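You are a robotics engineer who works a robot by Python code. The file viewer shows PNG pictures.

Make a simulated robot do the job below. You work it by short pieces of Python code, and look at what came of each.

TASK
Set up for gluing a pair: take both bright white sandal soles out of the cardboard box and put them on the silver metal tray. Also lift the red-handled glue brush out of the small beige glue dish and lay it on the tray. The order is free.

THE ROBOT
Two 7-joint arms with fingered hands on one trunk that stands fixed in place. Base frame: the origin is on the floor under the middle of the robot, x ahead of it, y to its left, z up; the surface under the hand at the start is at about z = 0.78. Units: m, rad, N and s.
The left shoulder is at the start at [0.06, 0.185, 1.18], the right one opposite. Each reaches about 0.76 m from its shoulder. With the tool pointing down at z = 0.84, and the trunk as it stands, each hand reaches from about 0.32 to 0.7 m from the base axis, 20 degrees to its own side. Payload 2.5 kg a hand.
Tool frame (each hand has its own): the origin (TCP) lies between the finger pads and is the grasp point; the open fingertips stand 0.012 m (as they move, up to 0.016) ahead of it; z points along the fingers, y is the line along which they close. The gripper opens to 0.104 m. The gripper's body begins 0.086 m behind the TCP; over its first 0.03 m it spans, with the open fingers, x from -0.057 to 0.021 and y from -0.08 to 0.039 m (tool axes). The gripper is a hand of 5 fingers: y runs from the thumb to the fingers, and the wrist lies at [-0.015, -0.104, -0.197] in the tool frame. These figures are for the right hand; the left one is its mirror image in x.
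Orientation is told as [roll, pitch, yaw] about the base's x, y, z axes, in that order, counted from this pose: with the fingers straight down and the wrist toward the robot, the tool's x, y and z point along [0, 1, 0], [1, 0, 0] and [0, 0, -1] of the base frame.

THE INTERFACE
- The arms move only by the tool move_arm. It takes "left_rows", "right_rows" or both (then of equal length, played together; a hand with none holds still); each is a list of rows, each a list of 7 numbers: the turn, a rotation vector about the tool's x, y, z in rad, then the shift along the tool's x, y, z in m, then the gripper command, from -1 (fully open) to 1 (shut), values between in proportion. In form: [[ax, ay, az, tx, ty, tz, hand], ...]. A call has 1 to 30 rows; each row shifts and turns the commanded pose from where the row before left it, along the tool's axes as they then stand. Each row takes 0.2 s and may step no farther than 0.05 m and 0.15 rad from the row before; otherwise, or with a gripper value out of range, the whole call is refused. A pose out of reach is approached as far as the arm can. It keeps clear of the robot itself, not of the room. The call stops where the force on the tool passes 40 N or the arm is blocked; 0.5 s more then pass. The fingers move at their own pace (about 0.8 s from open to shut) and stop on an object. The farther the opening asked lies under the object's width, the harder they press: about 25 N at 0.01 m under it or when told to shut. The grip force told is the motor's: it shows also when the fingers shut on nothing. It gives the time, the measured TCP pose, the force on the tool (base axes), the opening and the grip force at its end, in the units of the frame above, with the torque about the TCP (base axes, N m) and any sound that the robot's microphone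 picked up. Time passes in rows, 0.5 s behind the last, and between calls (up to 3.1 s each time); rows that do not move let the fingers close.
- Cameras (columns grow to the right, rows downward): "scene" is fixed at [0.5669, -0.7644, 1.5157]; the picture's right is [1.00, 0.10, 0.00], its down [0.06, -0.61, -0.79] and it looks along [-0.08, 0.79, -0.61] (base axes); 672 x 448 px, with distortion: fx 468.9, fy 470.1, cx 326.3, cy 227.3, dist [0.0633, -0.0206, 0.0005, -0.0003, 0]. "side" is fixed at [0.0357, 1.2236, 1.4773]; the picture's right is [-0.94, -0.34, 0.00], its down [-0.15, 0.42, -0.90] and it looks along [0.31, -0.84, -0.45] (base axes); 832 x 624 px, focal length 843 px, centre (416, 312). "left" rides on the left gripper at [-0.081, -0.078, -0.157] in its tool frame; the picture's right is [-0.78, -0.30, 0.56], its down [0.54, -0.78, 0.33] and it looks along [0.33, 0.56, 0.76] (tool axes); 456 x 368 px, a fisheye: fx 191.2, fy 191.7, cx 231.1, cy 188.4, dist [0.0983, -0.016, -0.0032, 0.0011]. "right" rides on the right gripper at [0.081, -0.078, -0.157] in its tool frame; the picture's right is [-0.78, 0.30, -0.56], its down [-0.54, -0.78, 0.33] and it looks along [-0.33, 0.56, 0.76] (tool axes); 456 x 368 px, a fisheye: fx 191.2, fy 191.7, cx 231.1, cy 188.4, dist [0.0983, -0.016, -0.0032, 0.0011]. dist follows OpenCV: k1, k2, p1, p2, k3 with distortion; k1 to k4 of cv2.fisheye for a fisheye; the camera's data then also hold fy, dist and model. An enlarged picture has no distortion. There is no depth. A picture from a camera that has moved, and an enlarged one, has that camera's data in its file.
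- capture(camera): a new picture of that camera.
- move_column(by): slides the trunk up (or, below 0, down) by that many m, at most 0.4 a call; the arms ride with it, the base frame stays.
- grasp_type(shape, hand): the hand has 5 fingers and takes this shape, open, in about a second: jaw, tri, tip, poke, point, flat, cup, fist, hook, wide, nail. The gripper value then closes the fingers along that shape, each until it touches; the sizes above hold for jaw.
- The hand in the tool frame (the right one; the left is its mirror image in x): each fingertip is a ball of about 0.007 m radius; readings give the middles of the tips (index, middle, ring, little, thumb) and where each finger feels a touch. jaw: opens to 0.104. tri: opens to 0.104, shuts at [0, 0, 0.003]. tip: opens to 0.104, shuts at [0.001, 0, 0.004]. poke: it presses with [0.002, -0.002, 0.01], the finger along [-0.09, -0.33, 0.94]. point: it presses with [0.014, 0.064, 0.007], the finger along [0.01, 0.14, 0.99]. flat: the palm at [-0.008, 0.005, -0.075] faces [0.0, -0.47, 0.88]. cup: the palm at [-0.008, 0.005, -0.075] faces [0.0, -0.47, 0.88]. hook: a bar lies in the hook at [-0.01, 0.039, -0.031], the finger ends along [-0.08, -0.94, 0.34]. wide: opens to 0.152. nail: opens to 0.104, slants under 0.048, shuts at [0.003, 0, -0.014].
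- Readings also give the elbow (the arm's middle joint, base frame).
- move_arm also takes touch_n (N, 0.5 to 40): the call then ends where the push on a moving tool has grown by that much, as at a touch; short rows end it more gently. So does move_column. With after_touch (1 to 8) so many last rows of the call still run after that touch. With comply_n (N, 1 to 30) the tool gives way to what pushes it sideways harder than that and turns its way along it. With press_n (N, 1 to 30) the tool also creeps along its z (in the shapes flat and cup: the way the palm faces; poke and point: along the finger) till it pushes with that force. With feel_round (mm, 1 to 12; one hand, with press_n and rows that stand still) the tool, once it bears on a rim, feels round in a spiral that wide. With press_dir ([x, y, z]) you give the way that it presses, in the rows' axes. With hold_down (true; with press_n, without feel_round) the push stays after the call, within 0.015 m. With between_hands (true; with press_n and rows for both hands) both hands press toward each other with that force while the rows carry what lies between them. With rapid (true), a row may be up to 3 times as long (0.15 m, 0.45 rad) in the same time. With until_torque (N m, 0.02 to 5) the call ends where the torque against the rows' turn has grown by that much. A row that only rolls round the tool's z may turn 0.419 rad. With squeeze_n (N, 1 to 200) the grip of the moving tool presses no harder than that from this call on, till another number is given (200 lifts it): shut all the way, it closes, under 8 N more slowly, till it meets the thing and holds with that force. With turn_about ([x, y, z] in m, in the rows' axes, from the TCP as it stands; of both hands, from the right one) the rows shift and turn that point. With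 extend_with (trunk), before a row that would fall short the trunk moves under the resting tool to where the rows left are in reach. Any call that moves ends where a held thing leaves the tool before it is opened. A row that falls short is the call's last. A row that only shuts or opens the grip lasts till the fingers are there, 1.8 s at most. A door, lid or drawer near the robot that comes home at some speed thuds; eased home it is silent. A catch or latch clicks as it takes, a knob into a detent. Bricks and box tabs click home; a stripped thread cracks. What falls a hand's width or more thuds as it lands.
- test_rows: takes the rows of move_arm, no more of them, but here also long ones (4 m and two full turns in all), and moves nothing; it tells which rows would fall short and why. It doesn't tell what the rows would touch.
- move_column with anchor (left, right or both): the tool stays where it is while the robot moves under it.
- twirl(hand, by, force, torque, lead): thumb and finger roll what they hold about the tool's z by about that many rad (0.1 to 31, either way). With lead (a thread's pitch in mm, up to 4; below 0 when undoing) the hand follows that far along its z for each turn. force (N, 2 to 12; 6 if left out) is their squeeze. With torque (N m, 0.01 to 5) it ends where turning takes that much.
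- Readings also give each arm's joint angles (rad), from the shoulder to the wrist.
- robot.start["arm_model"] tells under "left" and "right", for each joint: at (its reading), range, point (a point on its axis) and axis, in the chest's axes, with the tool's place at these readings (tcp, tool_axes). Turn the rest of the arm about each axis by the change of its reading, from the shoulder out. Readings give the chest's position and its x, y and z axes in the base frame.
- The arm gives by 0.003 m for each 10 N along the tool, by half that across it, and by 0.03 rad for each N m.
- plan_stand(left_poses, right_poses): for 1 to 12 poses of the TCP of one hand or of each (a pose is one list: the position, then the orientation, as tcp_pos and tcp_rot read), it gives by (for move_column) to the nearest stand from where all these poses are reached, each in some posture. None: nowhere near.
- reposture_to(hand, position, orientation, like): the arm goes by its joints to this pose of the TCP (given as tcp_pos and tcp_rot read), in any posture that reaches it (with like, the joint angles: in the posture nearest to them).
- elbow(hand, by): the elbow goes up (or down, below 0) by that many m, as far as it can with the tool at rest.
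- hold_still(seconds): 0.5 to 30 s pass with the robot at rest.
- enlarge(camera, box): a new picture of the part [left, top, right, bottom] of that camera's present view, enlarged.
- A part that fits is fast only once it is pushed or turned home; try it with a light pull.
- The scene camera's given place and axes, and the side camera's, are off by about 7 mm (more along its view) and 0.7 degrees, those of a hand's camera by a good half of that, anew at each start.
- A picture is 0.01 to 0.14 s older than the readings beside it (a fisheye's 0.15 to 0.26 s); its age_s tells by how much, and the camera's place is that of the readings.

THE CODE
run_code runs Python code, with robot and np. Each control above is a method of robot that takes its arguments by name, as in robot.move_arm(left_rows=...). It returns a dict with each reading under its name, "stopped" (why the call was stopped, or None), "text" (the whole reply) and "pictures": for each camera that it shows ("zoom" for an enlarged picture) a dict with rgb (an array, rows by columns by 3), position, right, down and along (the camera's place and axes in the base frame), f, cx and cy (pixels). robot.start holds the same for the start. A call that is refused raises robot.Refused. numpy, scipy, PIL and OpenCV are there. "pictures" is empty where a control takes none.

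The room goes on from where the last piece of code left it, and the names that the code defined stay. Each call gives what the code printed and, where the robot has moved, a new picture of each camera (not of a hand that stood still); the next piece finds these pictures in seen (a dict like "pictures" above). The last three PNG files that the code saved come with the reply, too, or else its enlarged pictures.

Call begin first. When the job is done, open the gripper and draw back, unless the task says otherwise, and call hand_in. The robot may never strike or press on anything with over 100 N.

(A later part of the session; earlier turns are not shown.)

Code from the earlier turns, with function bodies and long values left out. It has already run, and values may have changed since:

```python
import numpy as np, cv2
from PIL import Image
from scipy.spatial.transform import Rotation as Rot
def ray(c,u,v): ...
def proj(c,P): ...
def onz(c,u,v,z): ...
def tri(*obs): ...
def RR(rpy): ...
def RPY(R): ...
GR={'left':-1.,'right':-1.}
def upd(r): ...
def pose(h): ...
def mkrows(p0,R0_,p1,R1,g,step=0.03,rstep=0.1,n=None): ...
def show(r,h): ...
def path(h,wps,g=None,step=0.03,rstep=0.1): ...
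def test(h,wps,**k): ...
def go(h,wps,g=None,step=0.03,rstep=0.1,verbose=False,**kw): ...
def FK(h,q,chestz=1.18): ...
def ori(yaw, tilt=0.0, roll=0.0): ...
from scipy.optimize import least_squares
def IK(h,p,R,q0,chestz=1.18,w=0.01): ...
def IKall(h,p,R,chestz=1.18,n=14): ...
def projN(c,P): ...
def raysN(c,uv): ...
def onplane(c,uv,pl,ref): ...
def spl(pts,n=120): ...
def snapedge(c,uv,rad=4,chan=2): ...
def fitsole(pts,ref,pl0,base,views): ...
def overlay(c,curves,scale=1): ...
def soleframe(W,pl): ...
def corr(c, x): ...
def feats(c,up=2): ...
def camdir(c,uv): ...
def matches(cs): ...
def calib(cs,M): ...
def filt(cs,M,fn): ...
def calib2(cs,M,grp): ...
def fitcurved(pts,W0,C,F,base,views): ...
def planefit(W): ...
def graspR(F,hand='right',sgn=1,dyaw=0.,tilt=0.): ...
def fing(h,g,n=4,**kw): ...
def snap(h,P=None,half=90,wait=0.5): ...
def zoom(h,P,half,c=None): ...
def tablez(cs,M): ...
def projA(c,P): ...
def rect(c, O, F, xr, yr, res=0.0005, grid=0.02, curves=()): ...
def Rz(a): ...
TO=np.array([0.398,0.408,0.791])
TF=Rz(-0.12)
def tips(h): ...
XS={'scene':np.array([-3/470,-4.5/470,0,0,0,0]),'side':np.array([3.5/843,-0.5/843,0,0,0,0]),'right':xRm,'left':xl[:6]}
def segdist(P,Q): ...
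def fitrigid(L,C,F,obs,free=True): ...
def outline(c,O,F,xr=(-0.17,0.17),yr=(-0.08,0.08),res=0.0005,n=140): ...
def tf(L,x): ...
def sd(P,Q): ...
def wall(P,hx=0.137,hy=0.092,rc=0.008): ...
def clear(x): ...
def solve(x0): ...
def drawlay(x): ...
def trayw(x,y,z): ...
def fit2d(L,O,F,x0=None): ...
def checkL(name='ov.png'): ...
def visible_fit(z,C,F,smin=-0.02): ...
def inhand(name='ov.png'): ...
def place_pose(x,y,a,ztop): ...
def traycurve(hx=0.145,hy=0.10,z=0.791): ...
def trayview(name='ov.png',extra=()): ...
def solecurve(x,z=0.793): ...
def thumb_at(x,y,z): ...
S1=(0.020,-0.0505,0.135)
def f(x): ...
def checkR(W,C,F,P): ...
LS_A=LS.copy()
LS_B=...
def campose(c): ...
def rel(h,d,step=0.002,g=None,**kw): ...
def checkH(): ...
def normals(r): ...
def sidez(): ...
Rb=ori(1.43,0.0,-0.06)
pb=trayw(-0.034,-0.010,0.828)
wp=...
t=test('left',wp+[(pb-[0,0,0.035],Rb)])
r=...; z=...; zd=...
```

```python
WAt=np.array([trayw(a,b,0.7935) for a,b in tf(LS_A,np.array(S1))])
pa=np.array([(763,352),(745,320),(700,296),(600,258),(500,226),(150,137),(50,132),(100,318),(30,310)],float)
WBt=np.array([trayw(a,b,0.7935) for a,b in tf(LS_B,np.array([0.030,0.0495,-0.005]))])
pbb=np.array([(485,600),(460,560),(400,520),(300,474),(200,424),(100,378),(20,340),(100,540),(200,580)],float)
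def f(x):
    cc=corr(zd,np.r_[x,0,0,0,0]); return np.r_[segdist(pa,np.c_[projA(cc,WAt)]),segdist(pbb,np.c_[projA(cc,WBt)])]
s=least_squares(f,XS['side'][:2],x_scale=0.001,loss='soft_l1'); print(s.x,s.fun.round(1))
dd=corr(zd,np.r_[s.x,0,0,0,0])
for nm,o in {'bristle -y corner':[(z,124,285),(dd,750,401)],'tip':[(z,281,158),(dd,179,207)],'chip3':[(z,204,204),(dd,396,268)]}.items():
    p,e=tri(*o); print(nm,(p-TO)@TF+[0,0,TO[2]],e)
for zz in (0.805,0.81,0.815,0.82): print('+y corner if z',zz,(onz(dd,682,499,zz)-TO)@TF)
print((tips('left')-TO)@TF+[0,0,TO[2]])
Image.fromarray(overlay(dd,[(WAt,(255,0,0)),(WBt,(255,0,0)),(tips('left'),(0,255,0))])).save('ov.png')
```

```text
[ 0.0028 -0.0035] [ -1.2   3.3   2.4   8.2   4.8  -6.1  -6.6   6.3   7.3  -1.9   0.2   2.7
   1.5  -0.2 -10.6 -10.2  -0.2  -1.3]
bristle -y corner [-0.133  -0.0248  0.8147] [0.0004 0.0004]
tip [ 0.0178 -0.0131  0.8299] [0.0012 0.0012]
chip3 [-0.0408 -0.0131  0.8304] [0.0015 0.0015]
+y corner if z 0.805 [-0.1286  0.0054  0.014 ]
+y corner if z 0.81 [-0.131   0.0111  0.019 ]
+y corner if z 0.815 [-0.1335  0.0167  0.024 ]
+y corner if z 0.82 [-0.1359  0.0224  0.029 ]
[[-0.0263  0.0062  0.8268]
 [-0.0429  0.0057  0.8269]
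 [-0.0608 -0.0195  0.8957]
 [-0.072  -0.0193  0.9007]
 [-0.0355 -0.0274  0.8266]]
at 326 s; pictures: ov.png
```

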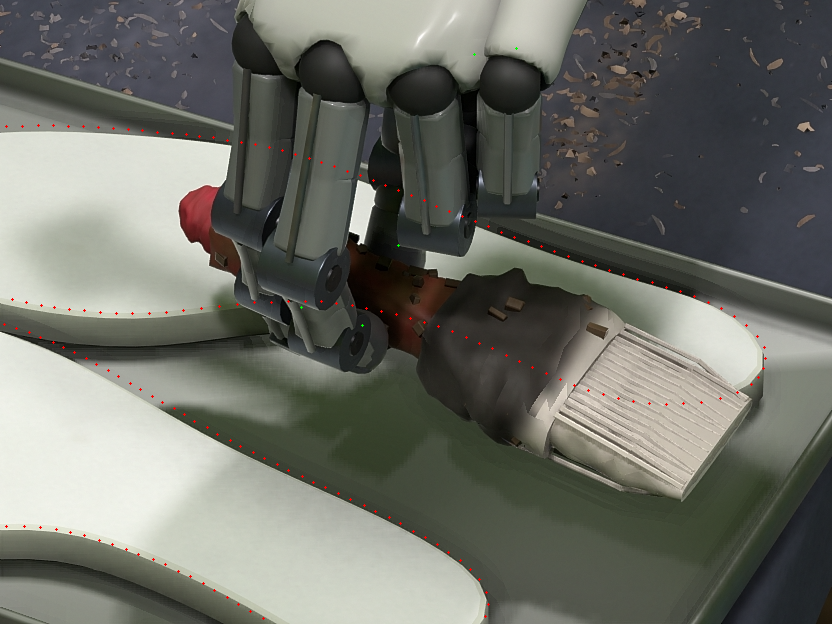

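```python
R=pose('left')[1]; d=TF@[-0.0005,0.0025,-0.018]
rows=mkrows(np.zeros(3),R,d,R@Rot.from_rotvec([0,0.06,0]).as_matrix(),1.0,n=4)
r=upd(robot.move_arm(left_rows=rows)); show(r,'left'); normals(r)
r=rel('left',[0,0,-0.021],0.0015,touch_n=1.8); normals(r); print(r.get('left_touch'))
print((tips('left')-TO)@TF+[0,0,TO[2]])
zd=zoom('side',pb+[-0.02,0,-0.02],80); Image.fromarray(zd['rgb']).save('ov2.png')
z=trayview(extra=[(WAt,(0,160,0)),(WBt,(0,160,0))])
```

```text
left stop: None | pos [0.3619, 0.4056, 0.8111] rot [0.059, -0.057, 1.432] F [-0.2, -0.7, -0.8] M [0.04, -0.03, 0.01] open 0.0198 gf 6.4 elbow [0.1005, 0.3921, 1.0117] t 327.3
0 [-0.0089, 0.0167, 0.004] [-0.5 -4.5  0.2]
1 [0.0077, 0.0159, 0.0038] [ 0.1 -4.8  0.3]
4 [-0.0003, -0.017, 0.0022] [-0.1  6.  -0.4]
left stop: stopped in row 12 (left hand): the force on the tool changed by as much as was asked; the commanded pose now lies on the row's line, as far along as the tool got | pos [0.3628, 0.4043, 0.7985] rot [0.057, -0.059, 1.428] F [-0.2, 0.9, 0.9] M [-0.01, 0.01, -0.01] open 0.0198 gf 7.4 elbow [0.1016, 0.3873, 1.0056] t 330.1
0 [-0.0089, 0.0167, 0.004] [ 0.3 -4.3  1.5]
1 [0.0086, 0.0157, 0.0037] [ 0.9 -4.8  0.2]
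4 [-0.0009, -0.0171, 0.0015] [0.  3.1 2.7]
[[-0.0086, 0.0124, 0.0055], [0.0095, 0.0109, 0.0039], None, None, [-0.0009, -0.014, 0.0042]]
[[-0.0255  0.0088  0.795 ]
 [-0.0429  0.0082  0.7962]
 [-0.056  -0.017   0.8657]
 [-0.0669 -0.0168  0.8713]
 [-0.0341 -0.0249  0.7959]]
at 331 s; pictures: scene, left, side, ov2.png, ov.png
```

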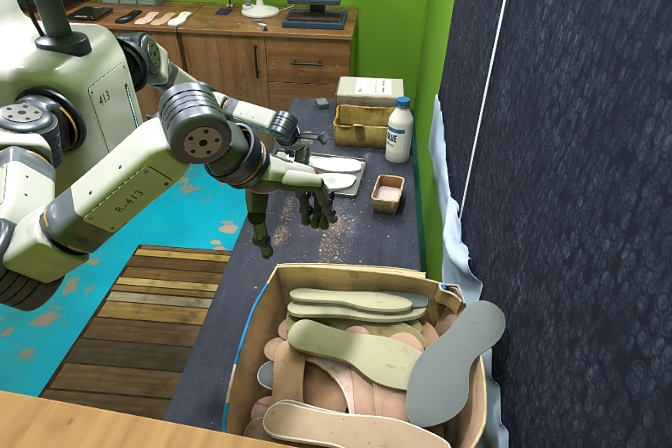

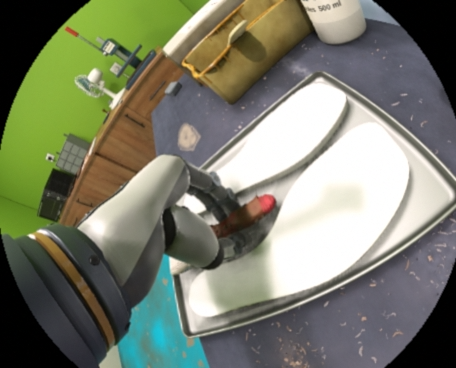

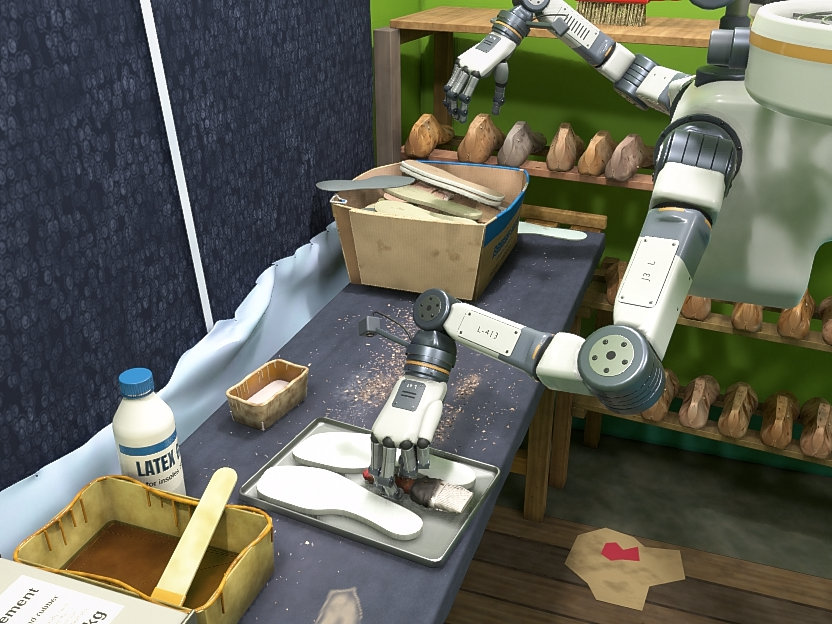

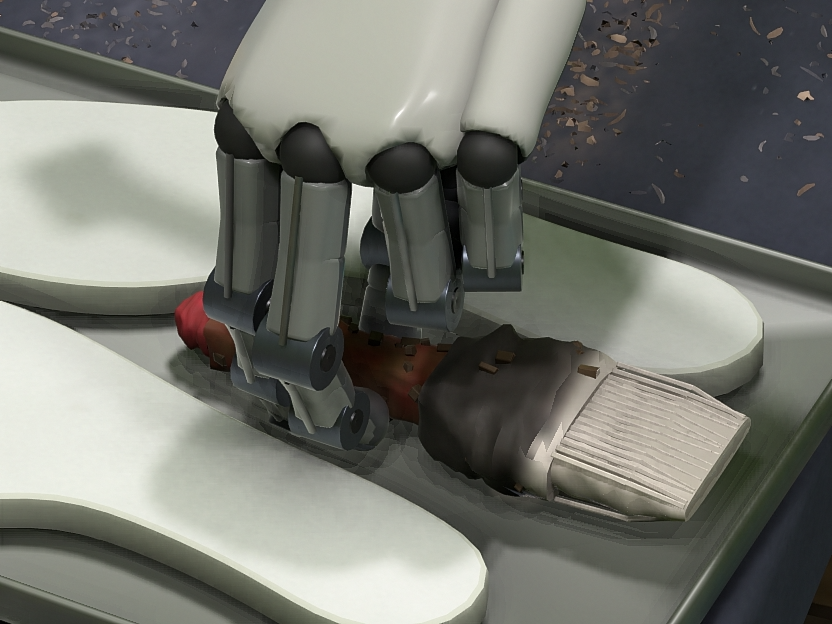

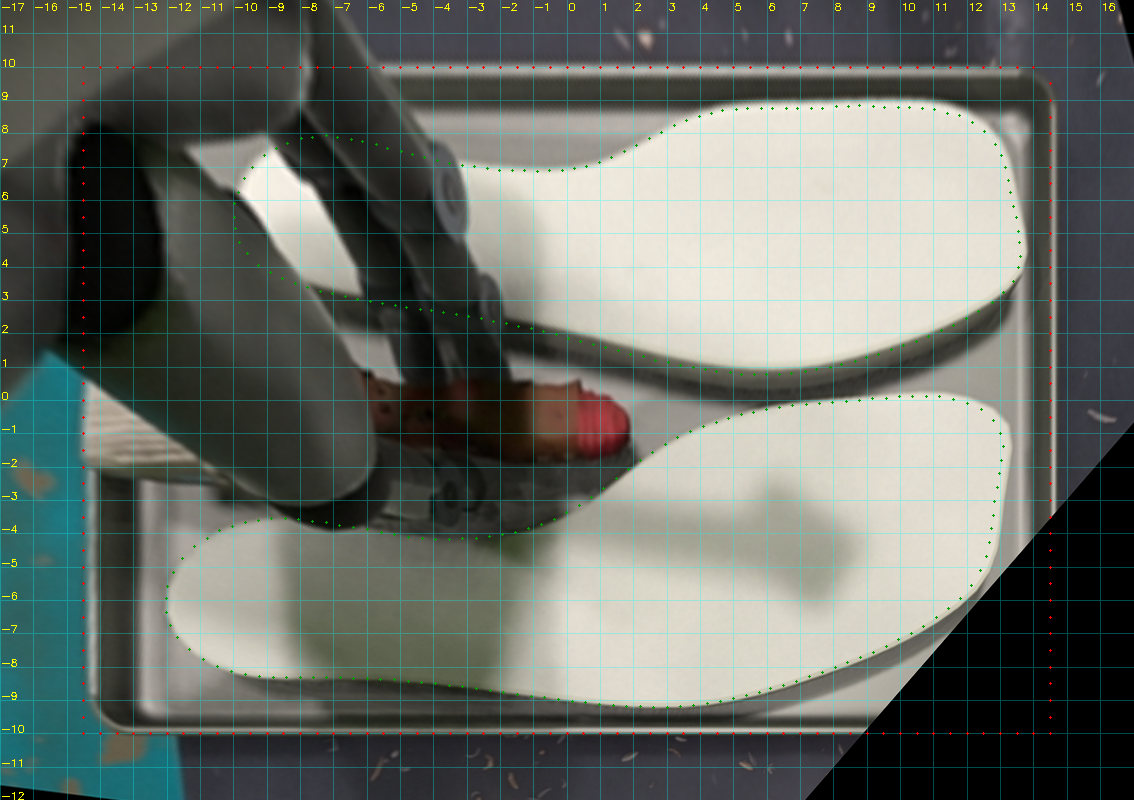

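```python
r=rel('left',TF@[0.002,0.0,0.0003],0.001)
r=upd(robot.move_arm(left_rows=[[0,0,0,0,0,0,g] for g in (0.66,0.6,0.54,0.48,0.46,0.46)])); GR['left']=0.46; show(r,'left'); print(r['left_fingertips'],r.get('left_touch'))
r=rel('left',[0,0,0.024],0.003); print(r.get('left_touch'))
r=go('left',[([0.37,0.42,0.87],None),([0.42,0.49,0.93],ori(0.7))],step=0.02)
z=trayview(extra=[(WAt,(0,160,0)),(WBt,(0,160,0))])
```

```text
left stop: None | pos [0.3641, 0.4027, 0.7969] rot [0.057, -0.057, 1.427] F [0.3, -0.5, 0.6] M [0.0, 0.05, 0.0] open 0.02 gf 6.2 elbow [0.1025, 0.3875, 1.0031] t 331.5
left stop: None | pos [0.3641, 0.4028, 0.797] rot [0.056, -0.06, 1.428] F [-0.6, 0.3, 1.0] M [-0.01, -0.02, -0.02] open 0.0289 gf 0.0 elbow [0.1025, 0.3875, 1.0031] t 333.1
[[-0.0085, 0.0209, 0.0043], [0.0085, 0.0196, 0.0039], [0.0251, -0.0056, -0.0663], [0.0363, -0.0053, -0.0713], [-0.001, -0.0219, 0.0017]] [None, None, None, None, [-0.005, -0.0251, 0.0105]]
left stop: None | pos [0.3654, 0.4033, 0.8213] rot [0.058, -0.06, 1.428] F [-1.0, 0.4, 0.3] M [-0.03, -0.03, -0.06] open 0.0283 gf 0.1 elbow [0.1056, 0.39, 1.0142] t 335.0
None
left stop: None | pos [0.4185, 0.4933, 0.9308] rot [0.002, 0.004, 0.701] F [-0.9, -0.4, 0.1] M [-0.02, 0.01, 0.01] open 0.0283 gf 0.1 elbow [0.0692, 0.4487, 1.115] t 337.8
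at 338 s; pictures: scene, left, side, ov.png
```

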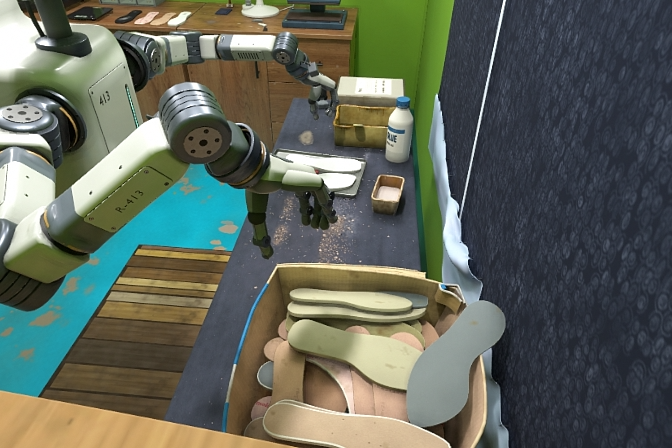

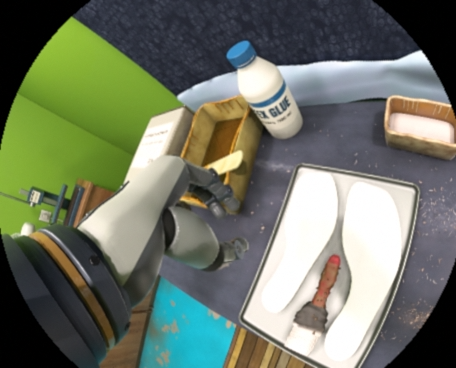

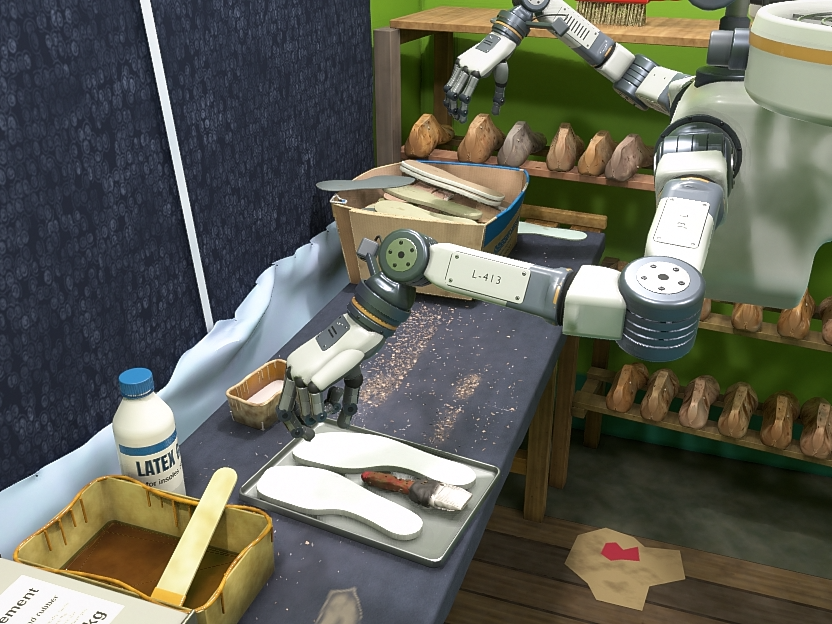

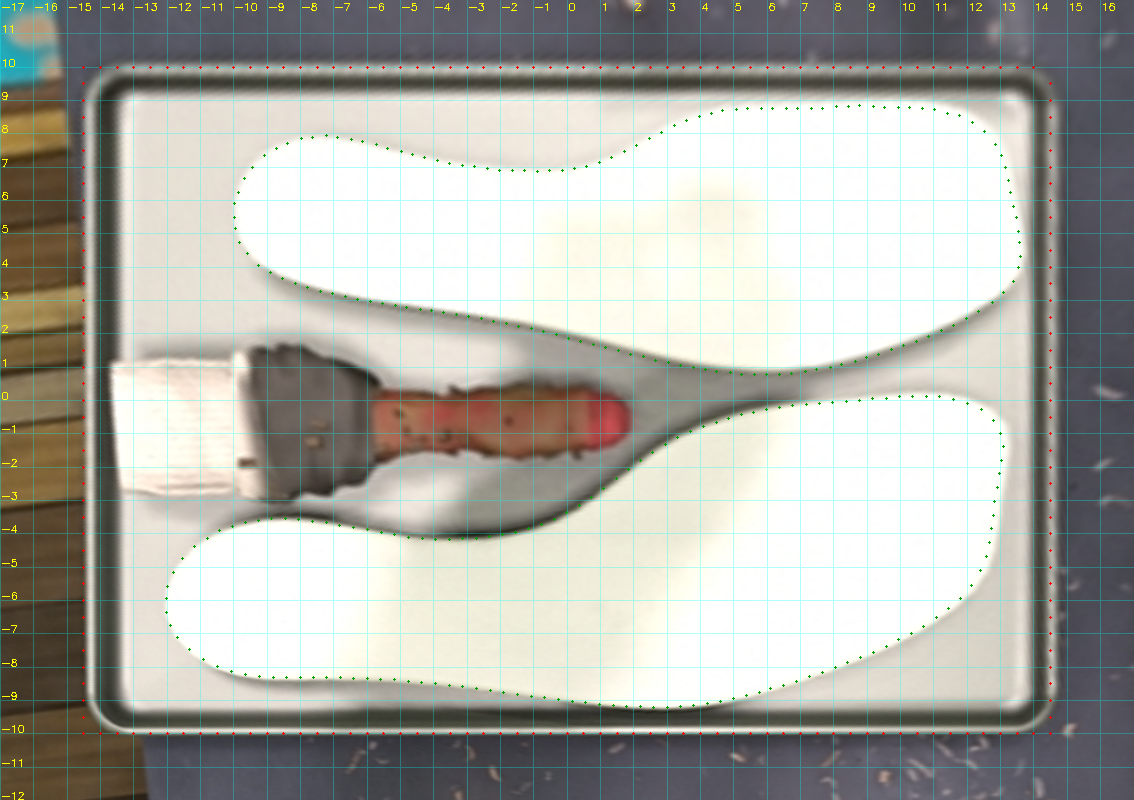

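```python
print(pose('left'))
r=go('left',[([0.4185,0.4933,1.02],None)])
r=go('left',[([0.38,0.40,1.10],ori(0.3))])
print(pose('left'))
fing('left',-1); fing('right',-1)
r=robot.hold_still(seconds=2)
print(r['text'])
zoom('side',np.array(TO)+[0,0,0.02],150)
```

```text
(array([0.4184, 0.4931, 0.9305]), array([[-0.645 ,  0.7642, -0.0056],
       [ 0.7642,  0.645 ,  0.0005],
       [ 0.004 , -0.004 , -1.    ]]))
left stop: None | pos [0.4185, 0.492, 1.0194] rot [0.003, 0.003, 0.701] F [-0.2, -0.8, 0.6] M [-0.02, -0.02, -0.02] open 0.0283 gf 0.1 elbow [0.0775, 0.4532, 1.1563] t 339.3
left stop: None | pos [0.3808, 0.4008, 1.0998] rot [0.005, 0.001, 0.301] F [0.5, 0.7, 0.2] M [0.01, 0.01, 0.02] open 0.0283 gf 0.0 elbow [0.0789, 0.4537, 1.1403] t 340.7
(array([0.3808, 0.4008, 1.0998]), array([[-0.2965,  0.955 , -0.0024],
       [ 0.955 ,  0.2965,  0.0045],
       [ 0.005 , -0.001 , -1.    ]]))
clock: 354.7
left_tcp_pos: [0.3804, 0.4008, 1.0998]
left_tcp_rot: [0.003, 0.002, 0.301]
left_force: [0.5, -0.3, 0.2]
left_mean force: [-0.03, -0.01, -0.14]
left_moment: [0.03, 0.0, 0.03]
left_opening: 0.0972
left_gripper_force: 0.0
left_shape: tri
left_fingertips: [[-0.0088, 0.0572, 0.0031], [0.0089, 0.0592, 0.0039], [0.0245, -0.0076, -0.0552], [0.0367, -0.0083, -0.0612], [-0.0001, -0.0607, 0.0014]]
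left_joint angles: [0.024, 1.388, 0.586, 2.018, 1.255, -1.677, 0.571]
left_elbow: [0.079, 0.4527, 1.1443]
right_tcp_pos: [0.462, -0.2803, 1.1159]
right_tcp_rot: [-0.148, -0.005, 1.001]
right_force: [0.1, -0.1, 0.5]
right_mean force: [0.0, 0.0, -0.01]
right_moment: [0.04, 0.02, 0.0]
right_opening: 0.098
right_gripper_force: 0.1
right_shape: jaw
right_fingertips: [[0.0056, 0.0573, 0.0024], [-0.0106, 0.0595, 0.0045], [-0.0283, 0.0601, 0.0003], [-0.042, 0.0545, -0.0163], [0.0, -0.0588, 0.0021]]
right_joint angles: [1.326, 1.124, -0.724, 1.592, 1.71, -1.576, -0.581]
right_elbow: [0.1914, -0.4234, 1.1664]
trunk travel left (down, up): [-0.576, 0.364]
chest position: [0.0001, 0.0011, 1.18]
chest axes: [[1.0, 0.0, 0.0], [0.0, 1.0, 0.0], [0.0, 0.0, 1.0]]
at 355 s; pictures: scene, right, left, side, 610_zoom.png
```

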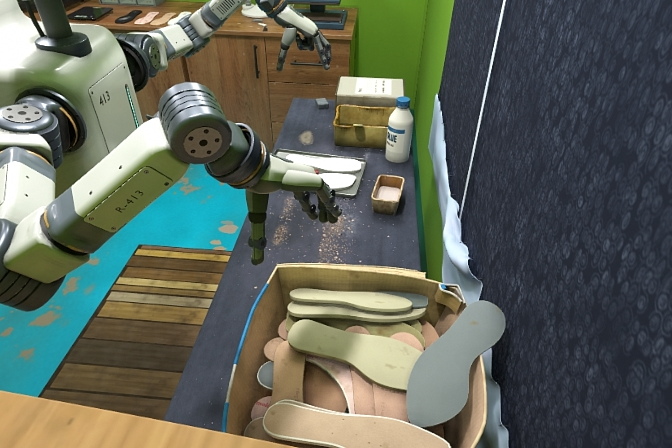

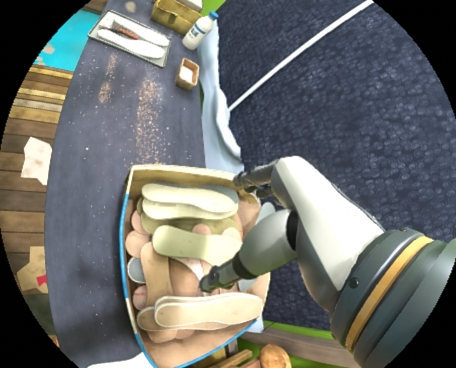

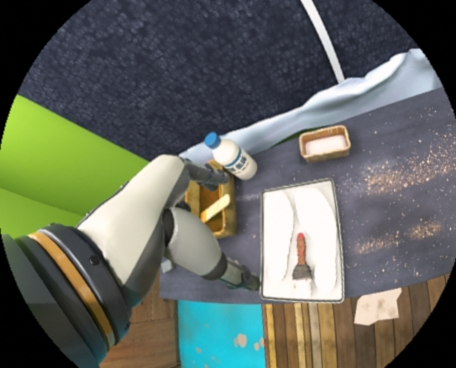

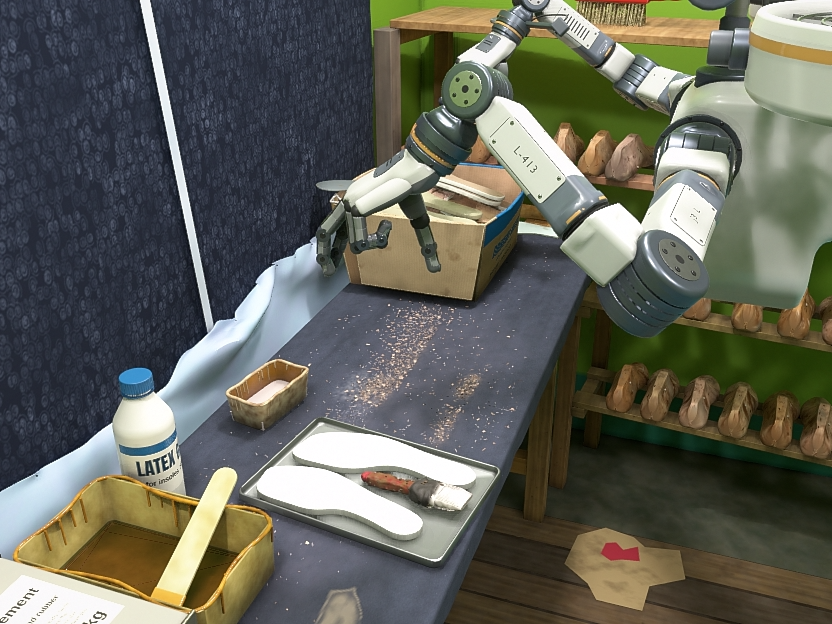

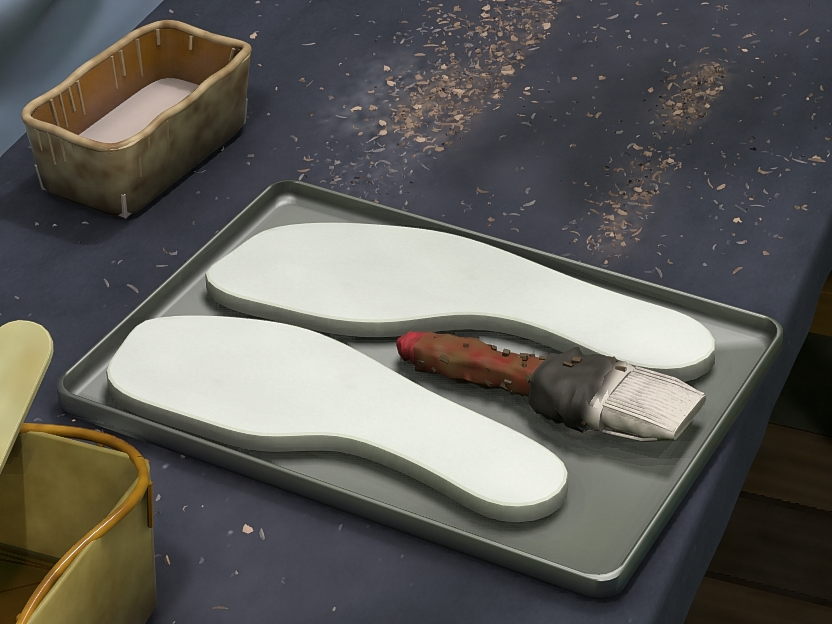

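Request:
hand_in()

```text
Handed in.
```

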